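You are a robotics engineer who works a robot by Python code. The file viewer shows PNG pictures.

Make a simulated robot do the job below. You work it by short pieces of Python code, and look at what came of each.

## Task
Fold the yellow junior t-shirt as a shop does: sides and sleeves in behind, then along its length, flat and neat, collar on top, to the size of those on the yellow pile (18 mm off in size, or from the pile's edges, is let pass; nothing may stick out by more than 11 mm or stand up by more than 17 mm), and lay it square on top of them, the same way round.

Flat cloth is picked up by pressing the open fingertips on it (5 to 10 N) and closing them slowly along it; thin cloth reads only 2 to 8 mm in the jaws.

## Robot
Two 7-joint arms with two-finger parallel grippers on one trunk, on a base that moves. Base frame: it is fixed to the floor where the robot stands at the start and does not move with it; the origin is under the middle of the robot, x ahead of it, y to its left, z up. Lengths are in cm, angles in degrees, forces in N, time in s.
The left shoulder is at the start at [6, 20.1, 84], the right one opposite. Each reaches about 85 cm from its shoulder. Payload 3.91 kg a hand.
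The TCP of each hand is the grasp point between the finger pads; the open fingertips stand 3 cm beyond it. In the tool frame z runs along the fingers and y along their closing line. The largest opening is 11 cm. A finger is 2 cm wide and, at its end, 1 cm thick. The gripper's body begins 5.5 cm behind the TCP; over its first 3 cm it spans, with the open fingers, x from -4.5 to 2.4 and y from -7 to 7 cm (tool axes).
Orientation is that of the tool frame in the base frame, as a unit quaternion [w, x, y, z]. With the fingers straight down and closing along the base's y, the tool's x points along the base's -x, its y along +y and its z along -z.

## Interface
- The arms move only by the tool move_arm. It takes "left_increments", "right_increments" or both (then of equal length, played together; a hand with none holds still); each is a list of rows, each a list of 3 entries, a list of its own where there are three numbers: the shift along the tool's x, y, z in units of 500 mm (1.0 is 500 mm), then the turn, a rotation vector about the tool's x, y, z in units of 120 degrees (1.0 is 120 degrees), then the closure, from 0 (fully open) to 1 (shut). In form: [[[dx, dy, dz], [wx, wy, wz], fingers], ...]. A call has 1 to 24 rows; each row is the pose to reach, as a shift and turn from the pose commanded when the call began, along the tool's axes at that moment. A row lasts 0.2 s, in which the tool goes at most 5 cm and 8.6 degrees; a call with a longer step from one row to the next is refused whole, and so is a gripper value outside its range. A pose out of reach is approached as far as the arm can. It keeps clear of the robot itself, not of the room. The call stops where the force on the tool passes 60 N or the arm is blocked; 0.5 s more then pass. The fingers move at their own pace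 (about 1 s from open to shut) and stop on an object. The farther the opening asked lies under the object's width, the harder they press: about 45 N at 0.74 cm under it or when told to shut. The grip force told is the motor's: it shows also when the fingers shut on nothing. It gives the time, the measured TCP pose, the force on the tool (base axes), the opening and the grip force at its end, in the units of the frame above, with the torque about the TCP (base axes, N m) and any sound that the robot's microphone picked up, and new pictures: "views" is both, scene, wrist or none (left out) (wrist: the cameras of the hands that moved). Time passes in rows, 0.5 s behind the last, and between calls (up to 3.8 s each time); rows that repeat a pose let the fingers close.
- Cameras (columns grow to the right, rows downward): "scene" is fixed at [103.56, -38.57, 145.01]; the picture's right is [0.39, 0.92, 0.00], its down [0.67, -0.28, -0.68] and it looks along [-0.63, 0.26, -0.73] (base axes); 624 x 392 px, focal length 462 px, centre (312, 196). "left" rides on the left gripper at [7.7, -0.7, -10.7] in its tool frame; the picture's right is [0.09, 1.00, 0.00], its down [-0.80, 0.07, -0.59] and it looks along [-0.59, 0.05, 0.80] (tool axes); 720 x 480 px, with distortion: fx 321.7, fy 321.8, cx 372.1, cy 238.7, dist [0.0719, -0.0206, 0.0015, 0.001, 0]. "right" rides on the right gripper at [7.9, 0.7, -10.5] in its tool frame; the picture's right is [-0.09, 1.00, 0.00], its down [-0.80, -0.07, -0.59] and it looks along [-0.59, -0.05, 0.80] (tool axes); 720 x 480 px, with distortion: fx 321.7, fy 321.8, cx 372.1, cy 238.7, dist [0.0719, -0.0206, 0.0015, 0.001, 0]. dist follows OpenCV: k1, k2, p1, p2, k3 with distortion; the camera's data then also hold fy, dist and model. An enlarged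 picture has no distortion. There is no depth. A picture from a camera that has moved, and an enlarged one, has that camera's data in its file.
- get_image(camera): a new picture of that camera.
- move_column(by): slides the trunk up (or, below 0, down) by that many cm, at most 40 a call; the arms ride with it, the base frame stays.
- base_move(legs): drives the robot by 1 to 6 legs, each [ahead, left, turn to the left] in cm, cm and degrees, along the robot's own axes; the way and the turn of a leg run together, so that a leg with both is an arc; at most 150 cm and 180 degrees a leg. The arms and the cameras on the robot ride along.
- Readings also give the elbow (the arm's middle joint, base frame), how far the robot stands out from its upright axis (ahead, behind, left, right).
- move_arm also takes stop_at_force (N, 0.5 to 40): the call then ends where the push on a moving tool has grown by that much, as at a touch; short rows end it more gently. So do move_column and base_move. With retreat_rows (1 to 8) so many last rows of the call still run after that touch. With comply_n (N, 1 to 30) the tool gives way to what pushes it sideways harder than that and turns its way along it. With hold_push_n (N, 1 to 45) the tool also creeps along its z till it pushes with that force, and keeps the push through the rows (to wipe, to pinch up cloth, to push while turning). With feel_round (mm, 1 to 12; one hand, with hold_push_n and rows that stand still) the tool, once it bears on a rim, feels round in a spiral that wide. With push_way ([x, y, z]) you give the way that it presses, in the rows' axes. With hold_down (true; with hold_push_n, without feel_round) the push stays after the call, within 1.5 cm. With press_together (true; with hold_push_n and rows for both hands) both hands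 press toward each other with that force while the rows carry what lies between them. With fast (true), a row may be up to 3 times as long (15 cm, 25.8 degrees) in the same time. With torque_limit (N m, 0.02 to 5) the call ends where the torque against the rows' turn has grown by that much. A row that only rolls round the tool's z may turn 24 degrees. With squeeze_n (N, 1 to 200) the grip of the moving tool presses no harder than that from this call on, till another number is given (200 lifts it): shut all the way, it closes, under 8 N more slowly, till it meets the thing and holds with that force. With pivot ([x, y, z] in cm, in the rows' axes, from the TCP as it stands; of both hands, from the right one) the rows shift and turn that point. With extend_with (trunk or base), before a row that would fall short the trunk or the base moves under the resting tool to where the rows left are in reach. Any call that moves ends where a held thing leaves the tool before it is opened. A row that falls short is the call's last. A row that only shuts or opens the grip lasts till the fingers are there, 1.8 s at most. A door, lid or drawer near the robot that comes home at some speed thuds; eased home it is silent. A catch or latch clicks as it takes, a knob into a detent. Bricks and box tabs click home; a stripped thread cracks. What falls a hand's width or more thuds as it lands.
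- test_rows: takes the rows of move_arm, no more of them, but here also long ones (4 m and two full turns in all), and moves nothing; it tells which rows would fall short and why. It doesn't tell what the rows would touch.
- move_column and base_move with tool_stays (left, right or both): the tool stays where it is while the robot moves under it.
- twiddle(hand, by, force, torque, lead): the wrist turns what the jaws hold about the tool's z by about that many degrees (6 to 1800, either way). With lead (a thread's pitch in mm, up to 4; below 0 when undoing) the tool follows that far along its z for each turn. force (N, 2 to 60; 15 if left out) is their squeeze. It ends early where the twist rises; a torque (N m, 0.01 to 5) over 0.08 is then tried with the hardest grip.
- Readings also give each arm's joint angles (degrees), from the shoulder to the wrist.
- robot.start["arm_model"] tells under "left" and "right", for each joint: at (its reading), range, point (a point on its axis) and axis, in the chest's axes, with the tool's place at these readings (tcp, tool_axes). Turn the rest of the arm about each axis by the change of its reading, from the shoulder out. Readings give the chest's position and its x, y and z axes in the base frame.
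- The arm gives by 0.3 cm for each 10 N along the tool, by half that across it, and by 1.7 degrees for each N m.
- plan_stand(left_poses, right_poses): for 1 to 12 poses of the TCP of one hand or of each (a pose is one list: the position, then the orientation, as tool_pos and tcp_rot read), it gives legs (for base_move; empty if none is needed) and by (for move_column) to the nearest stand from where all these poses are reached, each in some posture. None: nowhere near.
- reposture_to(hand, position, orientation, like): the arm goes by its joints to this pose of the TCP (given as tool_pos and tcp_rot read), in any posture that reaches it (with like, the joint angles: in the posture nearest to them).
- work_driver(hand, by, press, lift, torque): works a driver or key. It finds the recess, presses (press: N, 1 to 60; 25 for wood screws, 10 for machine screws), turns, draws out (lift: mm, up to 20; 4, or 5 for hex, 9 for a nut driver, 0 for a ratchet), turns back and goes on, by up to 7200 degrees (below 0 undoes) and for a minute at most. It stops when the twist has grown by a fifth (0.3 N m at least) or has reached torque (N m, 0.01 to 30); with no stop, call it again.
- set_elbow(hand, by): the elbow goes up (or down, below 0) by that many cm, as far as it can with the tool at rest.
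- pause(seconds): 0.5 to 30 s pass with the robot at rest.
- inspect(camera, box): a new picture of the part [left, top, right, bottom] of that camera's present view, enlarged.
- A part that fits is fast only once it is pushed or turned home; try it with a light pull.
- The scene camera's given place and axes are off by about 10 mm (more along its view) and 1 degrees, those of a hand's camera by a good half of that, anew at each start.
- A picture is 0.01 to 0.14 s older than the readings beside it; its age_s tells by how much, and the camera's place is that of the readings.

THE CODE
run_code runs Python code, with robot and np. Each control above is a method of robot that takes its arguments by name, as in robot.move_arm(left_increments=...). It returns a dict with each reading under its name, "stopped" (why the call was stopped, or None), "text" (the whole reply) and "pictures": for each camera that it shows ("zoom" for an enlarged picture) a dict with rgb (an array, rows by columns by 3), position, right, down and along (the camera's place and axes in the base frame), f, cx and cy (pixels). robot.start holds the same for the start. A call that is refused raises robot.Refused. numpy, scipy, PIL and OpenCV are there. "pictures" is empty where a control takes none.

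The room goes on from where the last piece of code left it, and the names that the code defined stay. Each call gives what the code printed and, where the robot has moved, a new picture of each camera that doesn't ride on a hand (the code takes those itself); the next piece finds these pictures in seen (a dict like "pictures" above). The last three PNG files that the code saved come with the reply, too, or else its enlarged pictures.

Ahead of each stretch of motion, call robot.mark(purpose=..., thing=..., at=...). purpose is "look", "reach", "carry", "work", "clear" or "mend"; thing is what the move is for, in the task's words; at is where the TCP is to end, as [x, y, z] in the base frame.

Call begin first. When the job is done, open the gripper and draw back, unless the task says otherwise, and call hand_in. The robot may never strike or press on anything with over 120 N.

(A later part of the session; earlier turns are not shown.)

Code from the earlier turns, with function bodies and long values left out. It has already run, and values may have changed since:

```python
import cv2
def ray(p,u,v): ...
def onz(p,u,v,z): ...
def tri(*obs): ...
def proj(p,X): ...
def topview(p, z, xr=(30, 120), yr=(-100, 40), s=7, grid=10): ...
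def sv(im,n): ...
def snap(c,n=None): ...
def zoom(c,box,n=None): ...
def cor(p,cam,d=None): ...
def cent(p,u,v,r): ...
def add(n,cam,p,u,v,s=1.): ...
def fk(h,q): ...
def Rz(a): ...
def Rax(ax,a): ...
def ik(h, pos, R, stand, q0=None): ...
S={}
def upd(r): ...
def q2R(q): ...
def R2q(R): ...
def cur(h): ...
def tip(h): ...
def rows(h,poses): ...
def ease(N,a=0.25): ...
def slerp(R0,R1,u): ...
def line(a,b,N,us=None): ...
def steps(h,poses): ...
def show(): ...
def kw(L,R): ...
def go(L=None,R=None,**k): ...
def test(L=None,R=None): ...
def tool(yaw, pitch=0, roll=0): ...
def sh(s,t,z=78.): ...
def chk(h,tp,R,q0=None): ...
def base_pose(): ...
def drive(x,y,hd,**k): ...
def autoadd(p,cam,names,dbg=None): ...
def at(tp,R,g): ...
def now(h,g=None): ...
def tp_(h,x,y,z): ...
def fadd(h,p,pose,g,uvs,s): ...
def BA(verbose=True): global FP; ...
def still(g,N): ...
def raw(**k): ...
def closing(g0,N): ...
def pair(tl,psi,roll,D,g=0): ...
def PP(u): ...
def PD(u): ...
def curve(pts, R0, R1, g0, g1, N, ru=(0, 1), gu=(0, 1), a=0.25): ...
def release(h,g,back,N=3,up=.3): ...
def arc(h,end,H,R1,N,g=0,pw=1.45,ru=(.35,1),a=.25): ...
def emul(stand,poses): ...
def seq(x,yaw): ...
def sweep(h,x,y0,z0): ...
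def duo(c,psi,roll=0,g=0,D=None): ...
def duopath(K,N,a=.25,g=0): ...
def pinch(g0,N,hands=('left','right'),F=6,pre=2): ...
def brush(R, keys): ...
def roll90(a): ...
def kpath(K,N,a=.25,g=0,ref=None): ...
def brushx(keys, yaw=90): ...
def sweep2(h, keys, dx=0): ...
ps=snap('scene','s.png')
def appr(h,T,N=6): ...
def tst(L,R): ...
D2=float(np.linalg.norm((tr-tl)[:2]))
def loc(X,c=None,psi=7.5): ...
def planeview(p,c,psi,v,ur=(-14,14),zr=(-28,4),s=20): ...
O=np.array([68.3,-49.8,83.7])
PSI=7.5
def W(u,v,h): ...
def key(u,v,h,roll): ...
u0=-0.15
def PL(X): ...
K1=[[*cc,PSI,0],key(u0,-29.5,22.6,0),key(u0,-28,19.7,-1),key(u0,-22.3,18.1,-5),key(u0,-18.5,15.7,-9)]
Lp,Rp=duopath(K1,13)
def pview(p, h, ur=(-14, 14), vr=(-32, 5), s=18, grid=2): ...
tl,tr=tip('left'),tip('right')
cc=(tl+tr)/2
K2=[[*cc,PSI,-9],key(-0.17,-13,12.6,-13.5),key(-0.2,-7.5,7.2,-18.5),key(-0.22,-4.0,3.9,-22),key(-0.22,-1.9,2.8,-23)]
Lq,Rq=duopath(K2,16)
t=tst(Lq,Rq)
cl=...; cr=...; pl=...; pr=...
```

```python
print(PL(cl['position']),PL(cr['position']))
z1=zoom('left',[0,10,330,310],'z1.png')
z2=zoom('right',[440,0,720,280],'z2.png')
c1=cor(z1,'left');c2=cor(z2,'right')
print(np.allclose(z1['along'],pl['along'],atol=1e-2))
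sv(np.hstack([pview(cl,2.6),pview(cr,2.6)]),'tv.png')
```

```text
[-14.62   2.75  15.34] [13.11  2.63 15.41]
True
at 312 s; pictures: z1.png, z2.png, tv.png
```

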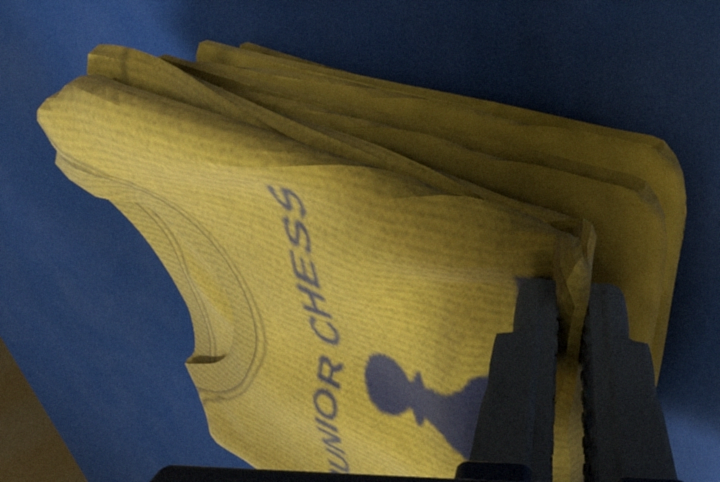

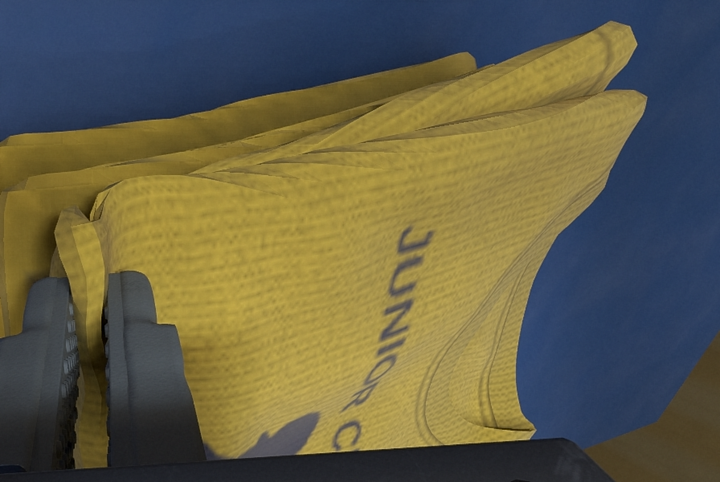

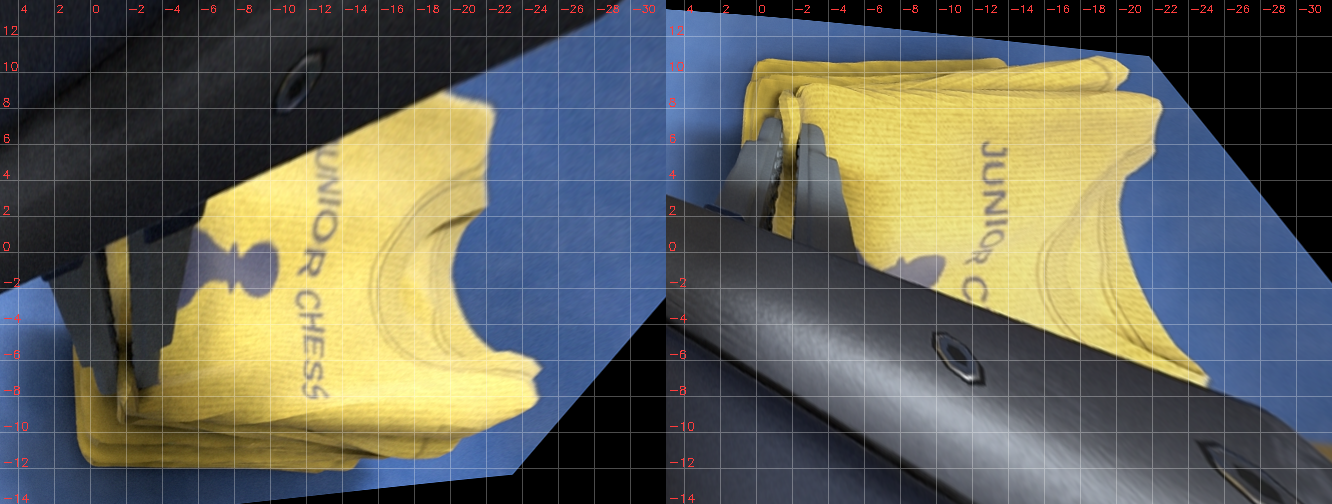

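```python
def T(a,b,n=''):
    X,e=tri((c1,*a),(c2,*b));print(n,PL(X),e)
T((186,363),(606,182),'far collar tip')
T((212,435),(646,98),'far shoulder')
T((55,155),(535,430),'near collar tip')
T((322,368),(352,402),'R of JUNIOR')
T((322,390),(368,380),'O')
T((366,385),(318,420),'pawn head')
T((264,320),(417,405),'collar rim outer')
for h in (0.5,1.0,1.5,2.0,2.5):
    z=83.7+h
    print(h,'near shoulder',PL(onz(c1,38,115,z)),'near hem corner',PL(onz(c1,88,55,z)),'far hem corner',PL(onz(c2,636,42,z)),PL(onz(c2,612,21,z)),'near hem side',PL(onz(c1,150,52,z)))
print('pile bottom corners',PL(onz(c1,243,43,78.5)),PL(onz(c1,200,42,80.5)),PL(onz(c2,470,53,78.5)))
```

```text
far collar tip [  4.84 -25.23   0.93] [0.07, 0.07]
far shoulder [  8.3  -23.07   2.22] [0.02, 0.02]
near collar tip [ -6.81 -24.9    2.61] [0.07, 0.07]
R of JUNIOR [ -0.66 -12.47   2.5 ] [0.21, 0.21]
O [  0.45 -12.65   2.72] [0.12, 0.12]
pawn head [ -0.6  -10.44   2.64] [0.02, 0.02]
collar rim outer [ -1.89 -15.66   2.5 ] [0.11, 0.11]
0.5 near shoulder [ -7.32 -29.15   0.5 ] near hem corner [-10.36 -23.86   0.5 ] far hem corner [  9.73 -24.44   0.5 ] [ 10.54 -22.64   0.5 ] near hem side [-10.94 -20.15   0.5 ]
1.0 near shoulder [ -7.57 -28.08   1.  ] near hem corner [-10.51 -22.96   1.  ] far hem corner [  9.85 -23.53   1.  ] [ 10.63 -21.8    1.  ] near hem side [-11.06 -19.37   1.  ]
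1.5 near shoulder [ -7.82 -27.     1.5 ] near hem corner [-10.65 -22.06   1.5 ] far hem corner [  9.96 -22.62   1.5 ] [ 10.71 -20.95   1.5 ] near hem side [-11.19 -18.6    1.5 ]
2.0 near shoulder [ -8.06 -25.93   2.  ] near hem corner [-10.79 -21.17   2.  ] far hem corner [ 10.07 -21.71   2.  ] [ 10.8 -20.1   2. ] near hem side [-11.31 -17.83   2.  ]
2.5 near shoulder [ -8.31 -24.85   2.5 ] near hem corner [-10.94 -20.27   2.5 ] far hem corner [ 10.19 -20.8    2.5 ] [ 10.88 -19.25   2.5 ] near hem side [-11.43 -17.06   2.5 ]
pile bottom corners [-10.73 -22.26  -5.2 ] [-10.84 -22.38  -3.2 ] [  9.29 -23.42  -5.2 ]
at 312 s; pictures: none, as the robot has not moved
```

```python
l1,r1=duo(W(-0.25,-1.5,2.7),PSI,-23,0)
vv=Rz(PSI)@np.array([0,1,0.])
def relpath(p,g=2.7):
    t=p[0]+3*p[1][:,2];R=p[1]
    return [at(t+[0,0,.1],R,g),at(t+vv*.5+[0,0,1.0],R,g),at(t+vv*1.3+[0,0,2.6],R,g)],t+vv*1.3+[0,0,2.6]
Lr,tl1=relpath(l1);Rr,tr1=relpath(r1)
N=17
Lw=curve([tl1,W(-8.5,0.8,9.5),W(-14,-3,14),W(-17,-9,14.5)],l1[1],tool(PSI,0,0),2.7,4,N)
Rw=curve([tr1,W(6.3,0.5,9.5),W(4.5,-8,14),W(-0.5,-22.5,12.5)],r1[1],tool(PSI+90),2.7,7,N,ru=(0.1,1))
LL=[l1,l1]+Lr+Lw;RR=[r1,r1]+Rr+Rw
print(len(LL),steps('left',LL),steps('right',RR),tst(LL,RR))
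```

```text
22 (np.float64(1.7888543819998264), np.float64(1.6470092670598178)) (np.float64(2.7100953119985123), np.float64(7.342157917893408)) every row is in reach
at 312 s; pictures: scene
```

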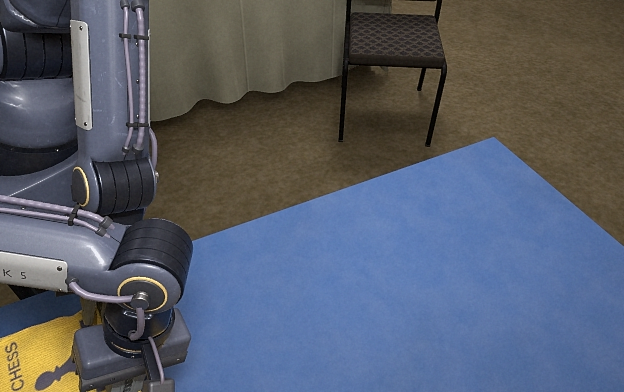

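```python
robot.mark(purpose='carry',thing='folded yellow junior t-shirt onto the yellow pile',at=[float(x) for x in (l1[0]+r1[0])/2])
go([l1,l1],[r1,r1])
def relpath(p,g=2.7):
    t=p[0]+3*p[1][:,2];R=p[1]
    return [at(t,R,g),at(t+vv*.4+[0,0,0.9],R,g),at(t+vv*1.3+[0,0,2.6],R,g)],t+vv*1.3+[0,0,2.6]
Lr,tl1=relpath(l1);Rr,tr1=relpath(r1)
robot.mark(purpose='clear',thing='folded yellow junior t-shirt',at=[float(x) for x in W(-0.5,-22.5,15.5)])
go(Lr+Lw,Rr+Rw)
pl=snap('left','l.png'); pr=snap('right','r.png')
cl=cor(pl,'left');cr=cor(pr,'right');cs=cor(seen['scene'],'scene')
sv(np.hstack([pview(cl,1.5),pview(cr,1.5)]),'tv.png')
```

```text
t 312.6 stopped None base [26.72, -70.91, 7.4] chest [26.94, -70.9, 112.03]
left [ 61.71 -51.01  89.16] tip [ 61.88 -52.18  86.4 ] z [ 0.06 -0.39 -0.92] y [-0.11  0.91 -0.39] F [0.1, -0.5, 0.2] open 0.7 grip 14.1 q [12.0, 37.8, 4.7, 122.5, 0.5, 19.9, -9.0] elbow [48.5, -34.6, 135.7]
right [ 74.58 -49.37  89.13] tip [ 74.72 -50.55  86.37] z [ 0.05 -0.39 -0.92] y [ 0.12 -0.91  0.39] F [-1.0, -0.3, 0.2] open 0.74 grip 18.3 q [-32.6, 93.4, 32.2, 34.9, -62.9, 94.6, -120.3] elbow [61.2, -69.0, 116.4]
["left joints allow a turn about the tool's z of: [220.0, -240.0]", "right joints allow a turn about the tool's z of: [300.0, -50.0]"]
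t 317.9 stopped None base [26.72, -70.91, 7.4] chest [26.89, -71.05, 111.99]
left [ 52.63 -61.06 101.22] tip [ 52.61 -61.06  98.22] z [-0.01  0.   -1.  ] y [-0.13  0.99  0.  ] F [-0.4, 0.2, -0.1] open 4.01 grip 0.0 q [-36.8, 19.6, 0.9, 131.6, -23.4, 44.1, 57.0] elbow [38.5, -44.6, 144.3]
right [ 70.6  -72.27  99.08] tip [ 70.62 -72.26  96.08] z [ 0.01  0.   -1.  ] y [-0.99 -0.13 -0.01] F [-0.3, 0.4, 0.1] open 6.95 grip 0.0 q [3.1, 42.3, 34.3, 103.9, -48.4, 60.1, -31.9] elbow [59.0, -97.0, 135.1]
["left joints allow a turn about the tool's z of: [270.0, -170.0]", "right joints allow a turn about the tool's z of: [280.0, -150.0]"]
at 318 s; pictures: scene, l.png, r.png, tv.png
```

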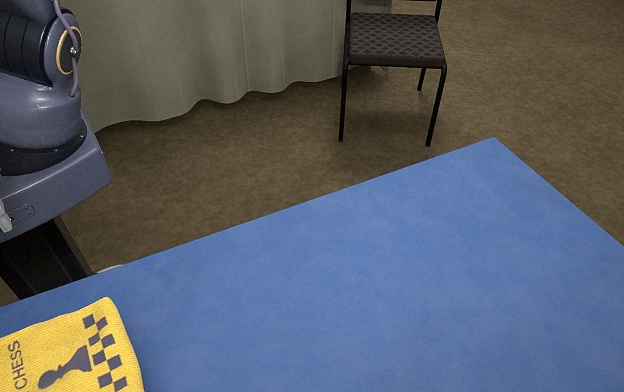

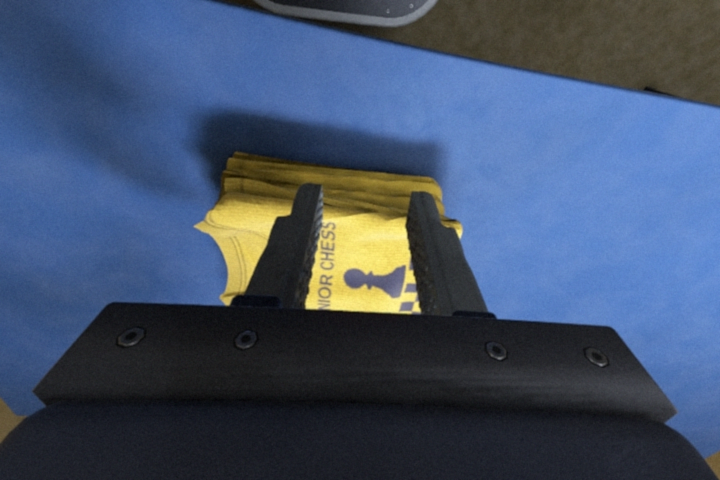

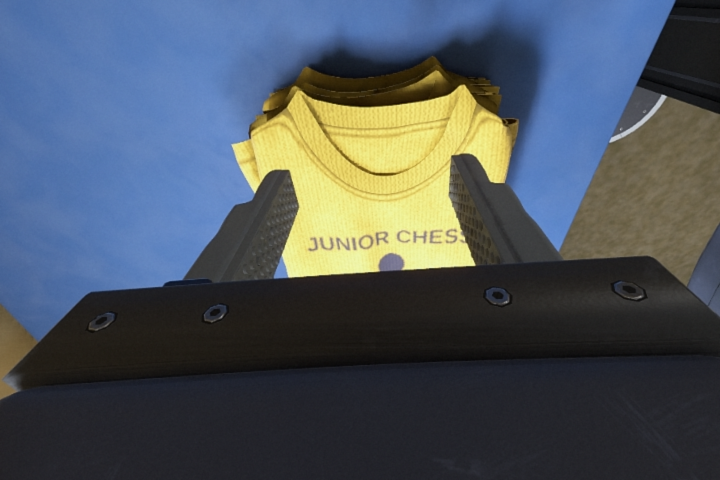

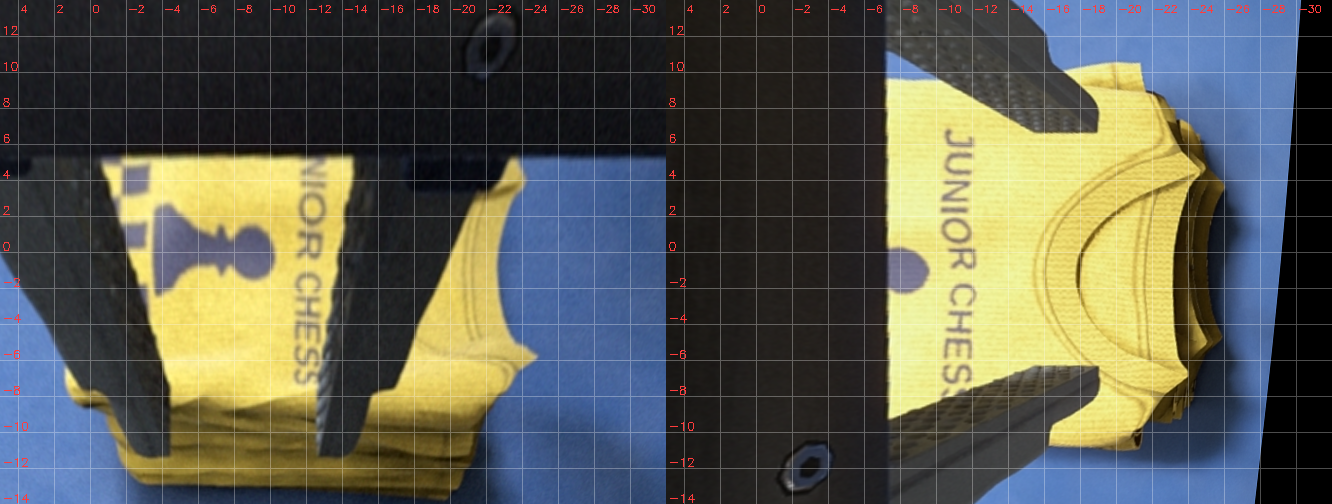

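```python
z1=zoom('right',[220,40,530,240],'z1.png')
z2=zoom('left',[180,130,480,320],'z2.png')
z3=zoom('scene',[0,280,180,392],'z3.png')
print(PL(cl['position']),PL(cr['position']),PL(cs['position']))
```

```text
[-24.86  -9.76  28.  ] [ -1.45 -29.36  25.8 ] [36.15  7.07 60.39]
at 318 s; pictures: z1.png, z2.png, z3.png
```

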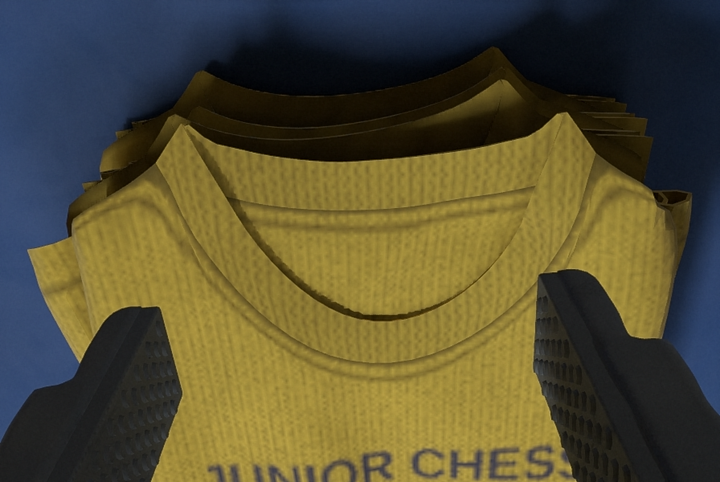

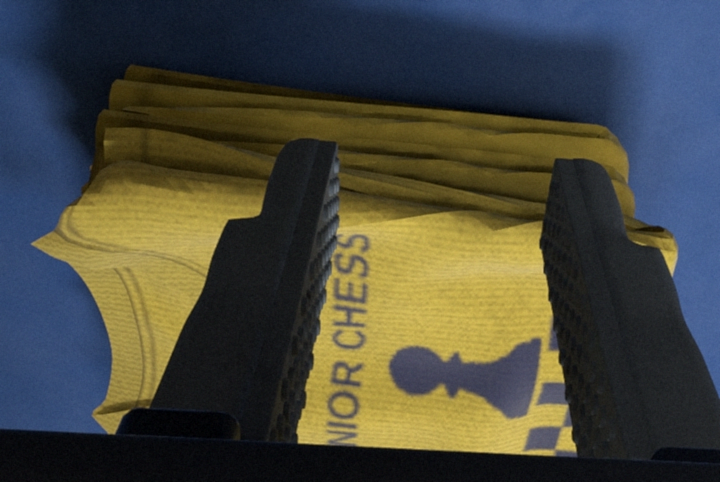

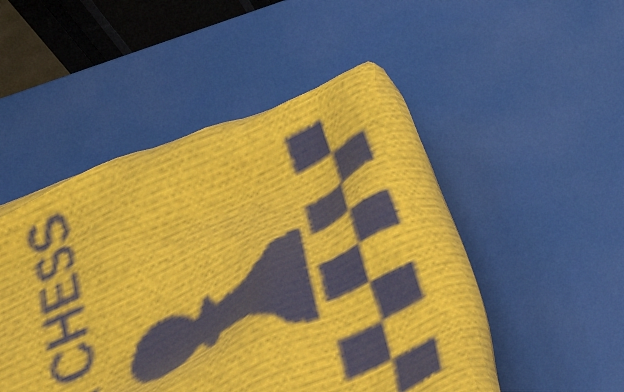

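```python
cR=cor(z1,'right');cL=cor(z2,'left');cS=cor(z3,'scene')
def T(n,*o):
    X,e=tri(*o);print(n,PL(X),e);return X
T('near collar tip',(cR,567,112),(cL,32,243))
T('far collar tip',(cR,175,115),(cL,92,414))
T('near hem corner',(cR,692,194),(cL,105,129))
T('near shoulder',(cR,655,192),(cL,100,172))
T('far hem corner',(cR,28,249),(c2,612,21))
T('pawn head centre',(cL,410,372),(cS,160,352))
T('pawn base near',(cL,540,338),(cS,301,229))
T('pawn base far',(cL,528,414),(cS,319,320))
T('nose near corner',(cL,672,236),(cS,371,62))
T('pile3 near shoulder',(cL,102,112),(cR,655,140))
T('pile2 near shoulder',(cL,115,82),(cR,646,119))
T('pile1 near shoulder',(cL,130,66),(cR,627,103))
sv(np.hstack([pview(cS,2.2,(-14,14),(-16,5),s=22,grid=1),pview(cs,-5.2,(-14,14),(-16,5),s=22,grid=1)]),'tv.png')
sv(np.hstack([pview(cR,1.0,(-14,14),(-28,-10),s=26,grid=1),pview(cL,1.0,(-14,14),(-28,5),s=26,grid=1)]),'t1.png')
```

```text
near collar tip [ -6.64 -24.17   2.61] [0.03, 0.03]
far collar tip [  4.92 -24.7    0.56] [0.05, 0.05]
near hem corner [-11.04 -21.12   1.27] [0.01, 0.01]
near shoulder [ -9.61 -21.42   1.88] [0.1, 0.1]
far hem corner [ 10.63 -21.26   1.29] [0.06, 0.06]
pawn head centre [-0.96 -9.25  2.6 ] [0.02, 0.02]
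pawn base near [-3.26 -3.83  2.51] [0.0, 0.0]
pawn base far [ 0.96 -3.88  2.95] [0.1, 0.1]
nose near corner [-9.07  0.36  2.86] [0.03, 0.03]
pile3 near shoulder [-10.49 -22.18  -1.23] [0.02, 0.02]
pile2 near shoulder [-10.81 -22.35  -3.44] [0.02, 0.02]
pile1 near shoulder [-10.69 -22.45  -5.57] [0.05, 0.05]
at 318 s; pictures: tv.png, t1.png
```

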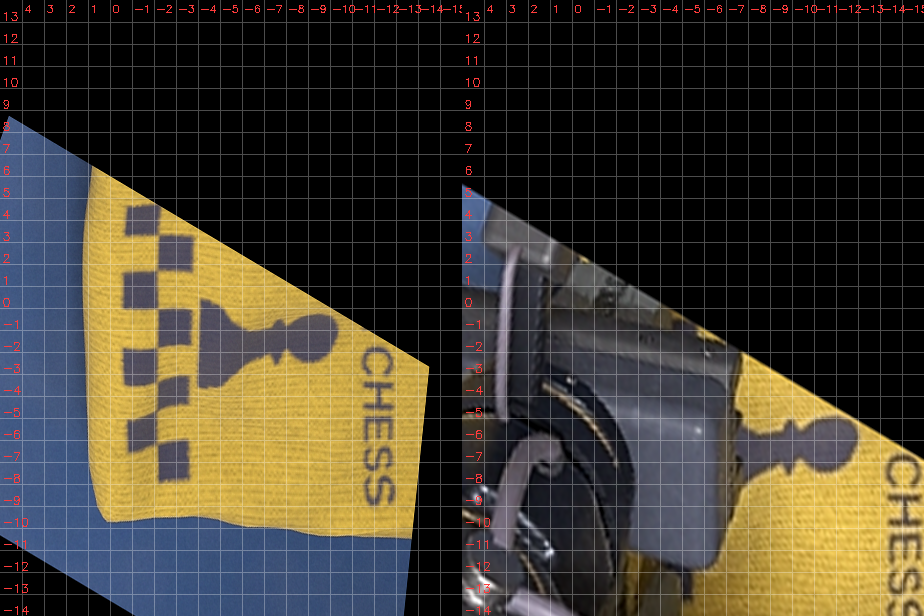

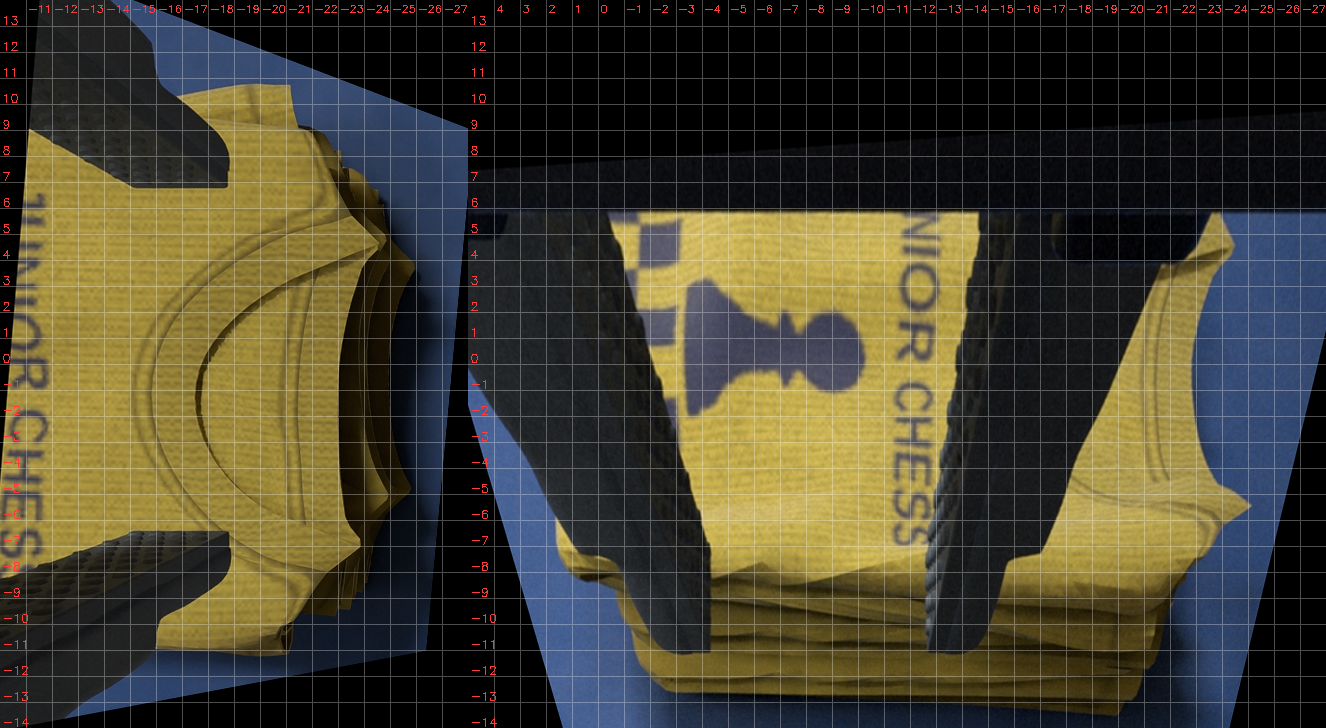

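```python
gR=7.0;gL=1.6
RR_=tool(PSI+90,0,24);RL_=tool(PSI,0,0)
def padR(u,v,h,R=None,g=None):
    R=RR_ if R is None else R;g=gR if g is None else g
    return W(u,v,h)+g/2*R[:,1]
def sideL(u,v,h): return W(u-1.0,v,h)
print(RR_[:,1],RR_[:,2],PL(padR(11.6,-19.3,-0.2)))
N=13
Ra=curve([tip('right'),padR(9,-21,9.5),padR(12.2,-19.6,4),padR(11.7,-19.3,0.0)],cur('right')[1],RR_,S['right_opening'],gR,N,ru=(0,.7))
La=curve([tip('left'),sideL(-14.5,-14.5,9.5),sideL(-12.8,-18.4,4),sideL(-12.1,-18.9,0.0)],cur('left')[1],RL_,S['left_opening'],gL,N,gu=(0,.7))
Rb=[at(padR(8.5,-19.3,0.8),RR_,gR)];Lb=[at(sideL(-9.2,-18.9,0.8),RL_,gL)]
print(steps('left',La),steps('right',Ra),tst(La+Lb,Ra+Rb))
cs0=cor(ps,'scene')
sv(np.hstack([pview(cs0,-0.7,(-14,8),(-16,5),s=22,grid=1),pview(cS,1.5,(-14,8),(-16,5),s=22,grid=1)]),'tv.png')
```

```text
[-0.91 -0.12  0.41] [-0.4  -0.05 -0.91] [  8.4  -19.3    1.22]
(np.float64(1.8221841803663998), np.float64(0.03424636316951102)) (np.float64(1.969170304045659), np.float64(3.2583001180352253)) every row is in reach
at 318 s; pictures: scene, tv.png
```

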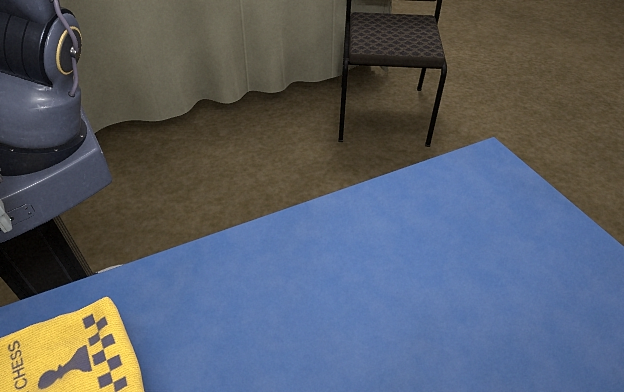

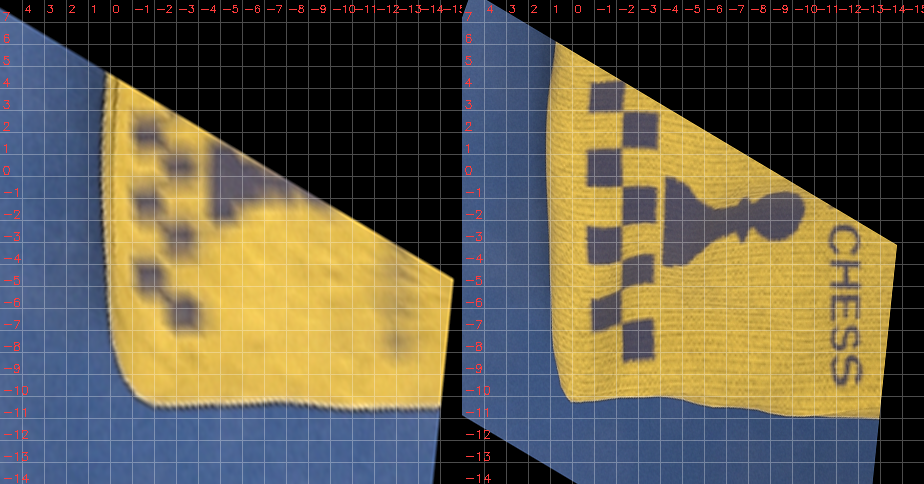

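```python
robot.mark(purpose='reach',thing='hem corners of the folded t-shirt',at=[float(x) for x in Ra[-1][0]])
go(La,Ra)
pl=snap('left','l.png'); pr=snap('right','r.png')
cl=cor(pl,'left');cr=cor(pr,'right')
print(PL(tip('left')),PL(tip('right')-S['right_opening']/2*cur('right')[1][:,1]),PL(cl['position']),PL(cr['position']))
```

```text
t 321.4 stopped None base [26.72, -70.91, 7.4] chest [26.98, -71.06, 112.05]
left [ 57.79 -70.19  86.69] tip [ 57.8  -70.18  83.69] z [ 0.  0. -1.] y [-0.13  0.99  0.  ] F [-0.4, 0.1, 0.1] open 1.5 grip 0.1 q [-44.1, 57.0, -5.4, 116.5, -29.4, 22.5, 69.6] elbow [51.8, -59.8, 136.1]
right [ 80.56 -67.6   87.88] tip [ 79.35 -67.75  85.14] z [-0.4  -0.05 -0.91] y [-0.91 -0.12  0.4 ] F [-0.8, -0.5, -0.3] open 6.95 grip 0.1 q [-1.6, 79.1, 30.2, 51.5, -40.2, 87.3, -54.9] elbow [68.3, -87.3, 118.4]
["left joints allow a turn about the tool's z of: [270.0, -190.0]", "right joints allow a turn about the tool's z of: [250.0, -120.0]"]
[-13.07 -18.83  -0.01] [ 11.79 -19.23   0.03] [-20.99 -19.52  13.42] [ 13.4  -26.05  14.02]
at 321 s; pictures: scene, l.png, r.png
```

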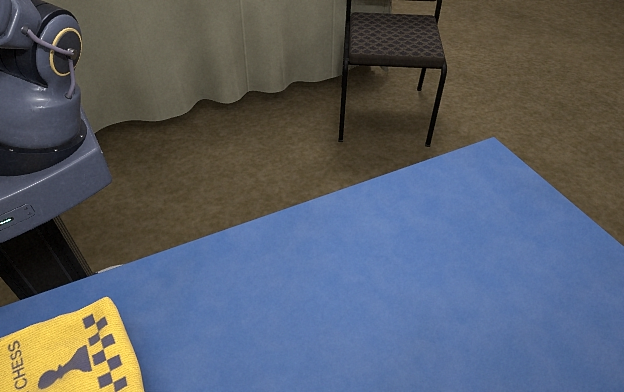

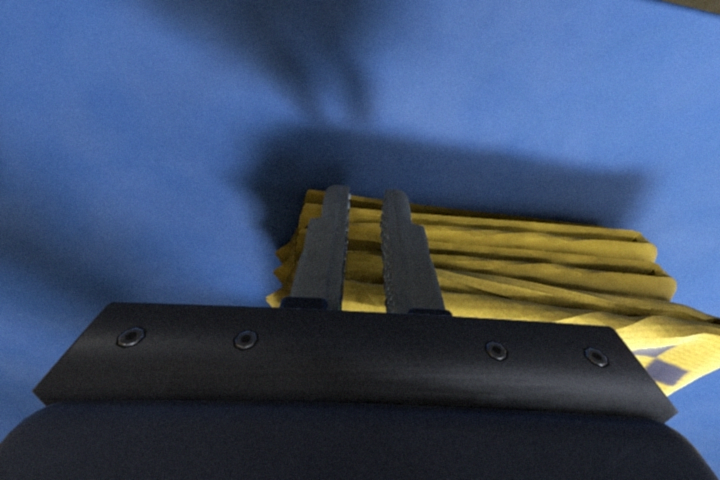

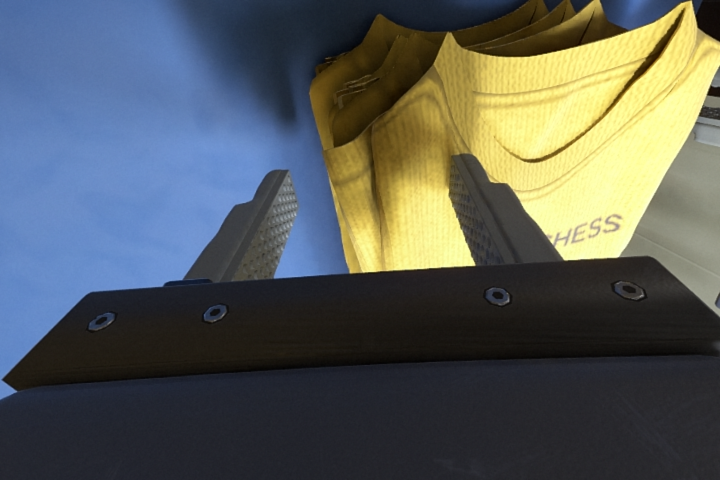

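```python
z1=zoom('right',[250,50,490,250],'z1.png')
z2=zoom('left',[250,165,520,330],'z2.png')
cR2=cor(z1,'right');cL2=cor(z2,'left')
sv(np.hstack([pview(cr,1.0,(2,15),(-27,-10),s=36,grid=1),pview(cl,1.0,(-16,-3),(-27,2),s=36,grid=1)]),'tv.png')
```

```text
at 321 s; pictures: z1.png, z2.png, tv.png
```

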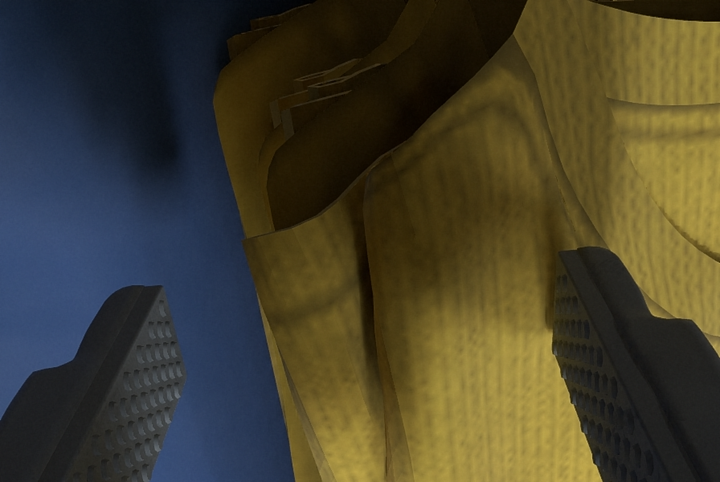

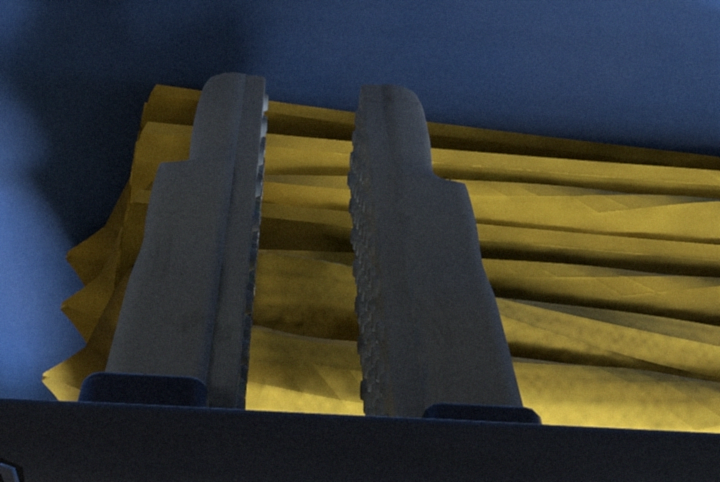

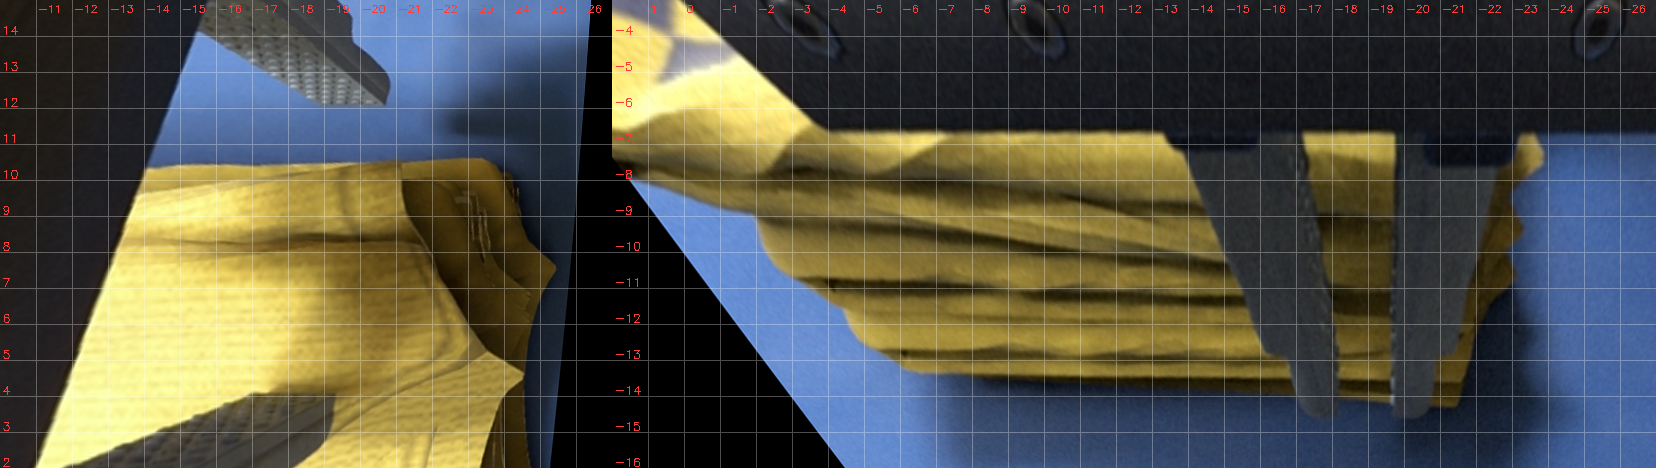

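```python
Rb=[at(padR(u,-19.3,h),RR_,gR) for u,h in [(11.0,.15),(10.3,.35),(9.7,.55),(9.1,.72),(8.6,.85),(8.4,.9)]]
Lb=[at(sideL(u,-18.9,h),RL_,gL) for u,h in [(-11.5,.2),(-10.9,.45),(-10.4,.58),(-9.9,.65),(-9.5,.7),(-9.3,.72)]]
robot.mark(purpose='work',thing='hem corners of the folded t-shirt (pat in)',at=[float(x) for x in Rb[-1][0]])
r=go(Lb,Rb,stop_at_force=3)
pl=snap('left','l.png'); pr=snap('right')
cl=cor(pl,'left');cr=cor(pr,'right')
print(PL(tip('left')),PL(tip('right')-S['right_opening']/2*cur('right')[1][:,1]))
z1=zoom('right',[220,40,490,260],'z1.png')
sv(np.hstack([pview(cr,1.0,(2,15),(-27,-10),s=36,grid=1),pview(cl,1.0,(-16,-3),(-27,2),s=36,grid=1)]),'tv.png')
```

```text
t 323.4 stopped None base [26.72, -70.91, 7.4] chest [26.98, -71.07, 112.09]
left [ 60.65 -69.94  87.44] tip [ 60.66 -69.93  84.44] z [ 0.  0. -1.] y [-0.13  0.99  0.  ] F [-0.6, 0.2, -0.2] open 1.5 grip 0.0 q [-40.2, 56.5, -4.0, 112.1, -29.0, 26.9, 65.5] elbow [52.8, -58.1, 135.9]
right [ 77.2  -68.1   88.78] tip [ 75.98 -68.27  86.04] z [-0.41 -0.06 -0.91] y [-0.9  -0.11  0.41] F [-0.1, -1.0, 0.3] open 6.95 grip 0.1 q [0.6, 74.4, 31.8, 63.3, -40.9, 83.5, -49.4] elbow [68.0, -89.5, 120.5]
["left joints allow a turn about the tool's z of: [270.0, -190.0]", "right joints allow a turn about the tool's z of: [260.0, -130.0]"]
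[-10.21 -18.96   0.74] [  8.37 -19.33   0.92]
at 323 s; pictures: scene, l.png, z1.png, tv.png
```

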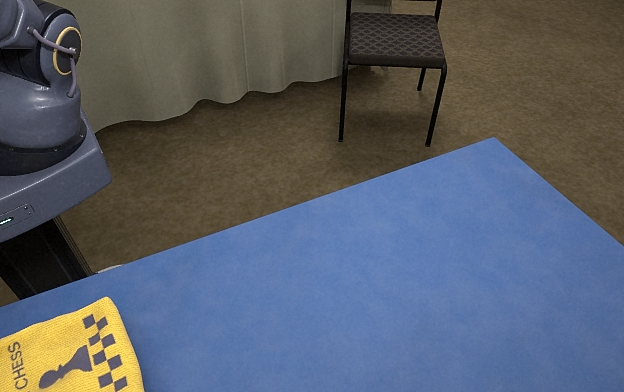

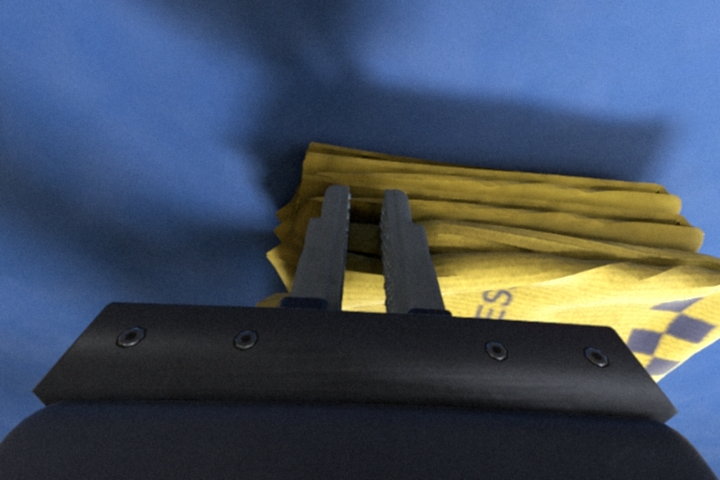

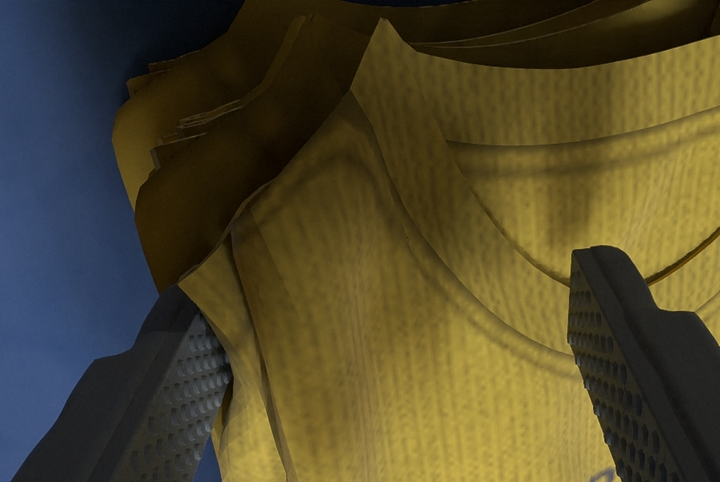

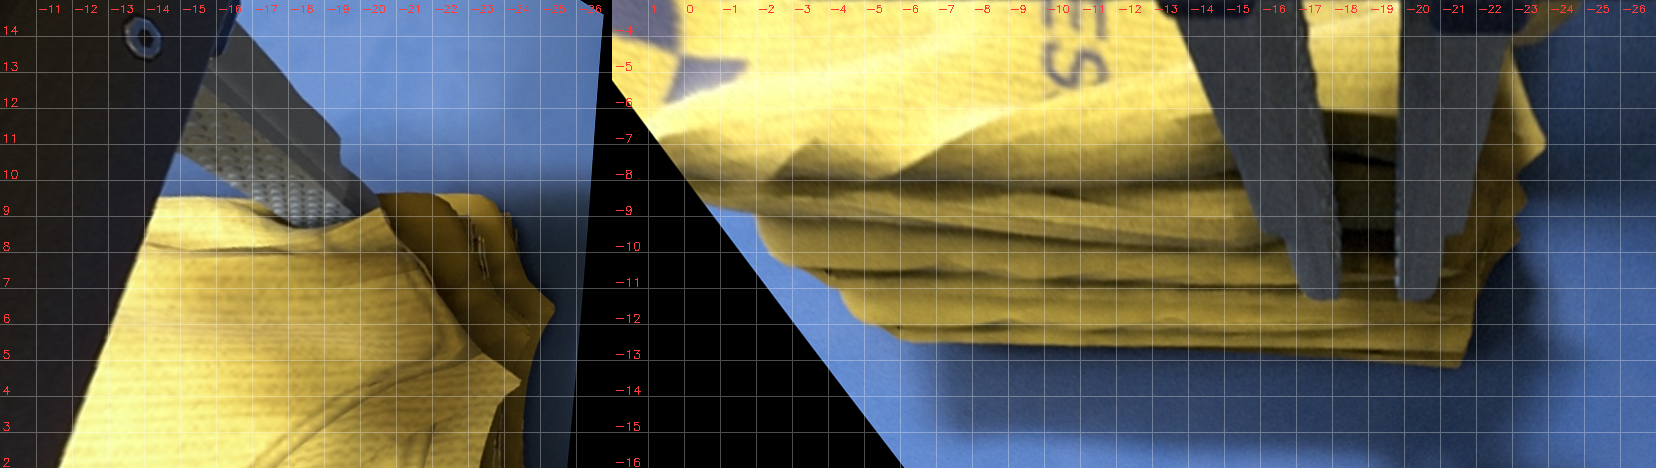

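```python
Rb=[at(padR(u,-19.3,h),RR_,gR) for u,h in [(9.0,.85),(10.0,.8),(11.1,.8),(11.7,.9)]]
Lb=[at(sideL(u,-18.9,h),RL_,gL) for u,h in [(-9.8,.72),(-10.7,.72),(-11.6,.75),(-12.1,.85)]]
robot.mark(purpose='clear',thing='hem corners of the folded t-shirt',at=[float(x) for x in Rb[-1][0]])
r=go(Lb,Rb)
pl=snap('left','l.png'); pr=snap('right')
cl=cor(pl,'left');cr=cor(pr,'right')
z1=zoom('right',[250,50,490,250],'z1.png')
sv(np.hstack([pview(cr,1.0,(2,15),(-27,-10),s=36,grid=1),pview(cl,1.0,(-16,-3),(-27,2),s=36,grid=1)]),'tv.png')
```

```text
t 324.6 stopped None base [26.72, -70.91, 7.4] chest [26.98, -71.06, 112.09]
left [ 57.74 -70.19  87.49] tip [ 57.73 -70.2   84.49] z [-0. -0. -1.] y [-0.13  0.99 -0.  ] F [-0.4, 0.1, -0.1] open 1.5 grip 0.0 q [-43.7, 55.5, -4.8, 116.9, -28.6, 23.4, 68.5] elbow [51.5, -59.1, 136.69]
right [ 80.37 -67.67  88.74] tip [ 79.16 -67.83  86.  ] z [-0.4  -0.05 -0.91] y [-0.9  -0.13  0.41] F [-1.0, -0.5, -0.5] open 6.95 grip 0.0 q [-1.3, 78.3, 31.4, 52.3, -40.9, 88.1, -54.6] elbow [68.3, -87.7, 118.8]
["left joints allow a turn about the tool's z of: [270.0, -190.0]", "right joints allow a turn about the tool's z of: [250.0, -120.0]"]
at 325 s; pictures: scene, l.png, z1.png, tv.png
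```

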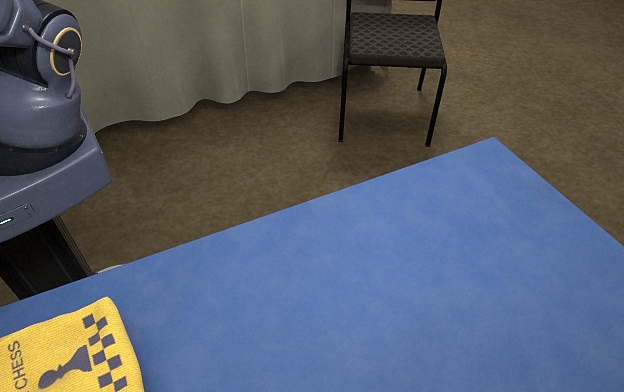

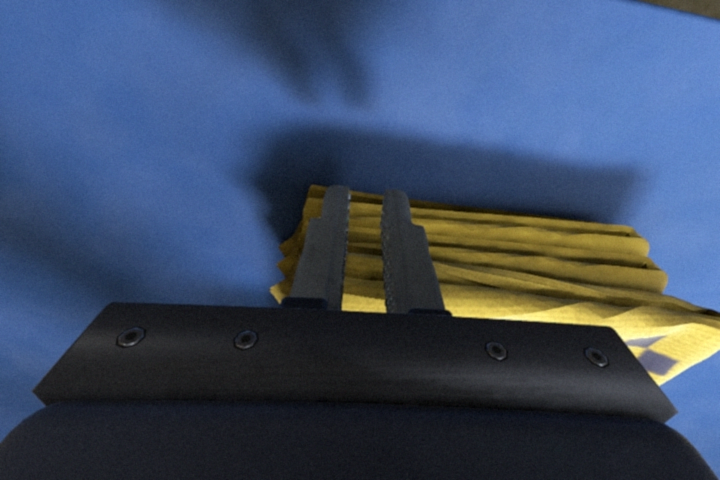

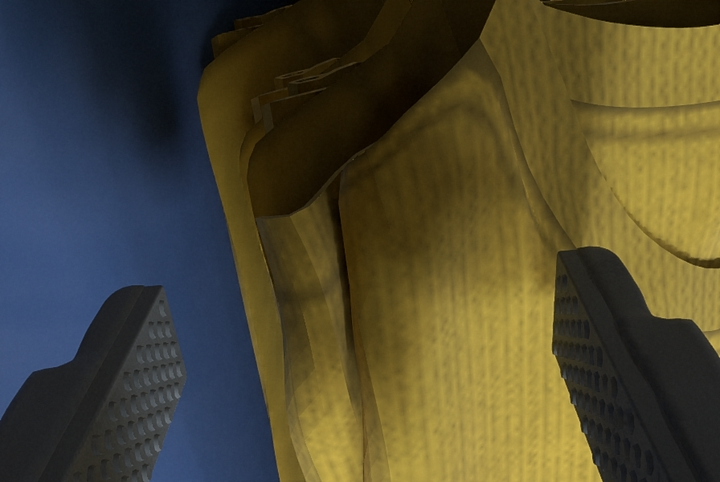

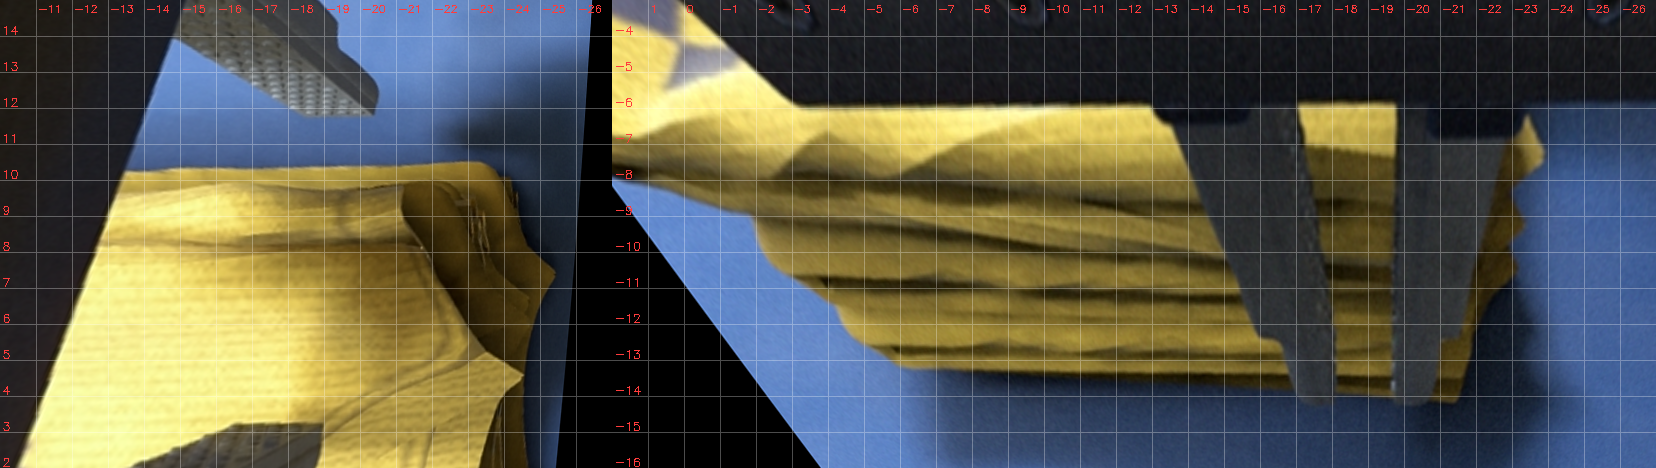

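```python
def dab(f,v,us,hs): return [(f(u,v,h)) for u,h in zip(us,hs)]
PR=[(10.9,-17.6,.55),(10.2,-16.5,.5),(9.3,-16.4,.6),(8.5,-16.4,.75),(8.0,-16.4,.85),(7.9,-16.4,.87),(8.7,-16.4,.8),(10.0,-16.6,.7),(10.5,-18.2,.55),(10.2,-19.8,.5),(9.3,-19.9,.6),(8.5,-19.9,.75),(7.9,-19.9,.85),(7.6,-19.9,.9),(7.6,-19.9,.9),(8.4,-19.9,.85),(9.6,-19.9,.8),(10.9,-19.7,.8),(11.7,-19.3,.9)]
PLf=[(-11.5,-17.0,.65),(-10.9,-15.7,.58),(-10.2,-15.6,.6),(-9.5,-15.6,.68),(-9.05,-15.6,.72),(-8.95,-15.6,.72),(-9.7,-15.6,.7),(-10.8,-15.8,.68),(-11.3,-17.5,.6),(-10.9,-19.2,.58),(-10.1,-19.3,.6),(-9.4,-19.3,.68),(-8.9,-19.3,.72),(-8.6,-19.3,.75),(-8.6,-19.3,.75),(-9.3,-19.3,.72),(-10.3,-19.3,.72),(-11.4,-19.0,.78),(-12.1,-18.5,.85)]
Rb=[at(padR(*p),RR_,gR) for p in PR];Lb=[at(sideL(*p),RL_,gL) for p in PLf]
t=tst(Lb,Rb);print(t)
if 'every row' in t:
    robot.mark(purpose='work',thing='hem corners of the folded t-shirt (pat in)',at=[float(x) for x in Rb[-1][0]])
    r=go(Lb,Rb,stop_at_force=3.5)
    pl=snap('left','l.png'); pr=snap('right')
    cl=cor(pl,'left');cr=cor(pr,'right')
    z1=zoom('right',[250,50,490,270],'z1.png')
    sv(np.hstack([pview(cr,1.0,(2,15),(-27,-10),s=36,grid=1),pview(cl,1.0,(-16,-3),(-27,2),s=36,grid=1)]),'tv.png')
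```

```text
every row is in reach
t 331.0 stopped stopped in row 14 (right hand): the force on the tool changed by as much as was asked; the commanded pose now lies on the row's line, as far along as the tool got base [26.72, -70.91, 7.4] chest [26.98, -71.07, 112.08]
left [ 60.71 -70.34  87.46] tip [ 60.73 -70.34  84.46] z [ 0.01 -0.   -1.  ] y [-0.13  0.99 -0.  ] F [-0.6, 0.5, -0.1] open 1.5 grip 0.0 q [-40.0, 56.6, -3.2, 111.8, -30.4, 27.0, 67.1] elbow [52.9, -58.1, 135.8]
right [ 77.12 -68.64  88.74] tip [ 75.92 -68.79  85.99] z [-0.4  -0.05 -0.92] y [-0.91 -0.12  0.4 ] F [-0.5, -0.5, -0.5] open 6.95 grip 0.1 q [1.4, 73.6, 31.8, 64.8, -41.2, 82.5, -49.4] elbow [67.9, -90.1, 120.8]
["left joints allow a turn about the tool's z of: [270.0, -190.0]", "right joints allow a turn about the tool's z of: [260.0, -130.0]", "stopped in row 14 (right hand): the force on the tool changed by as much as was asked; the commanded pose now lies on the row's line, as far along as the tool got"]
at 331 s; pictures: scene, l.png, z1.png, tv.png
```

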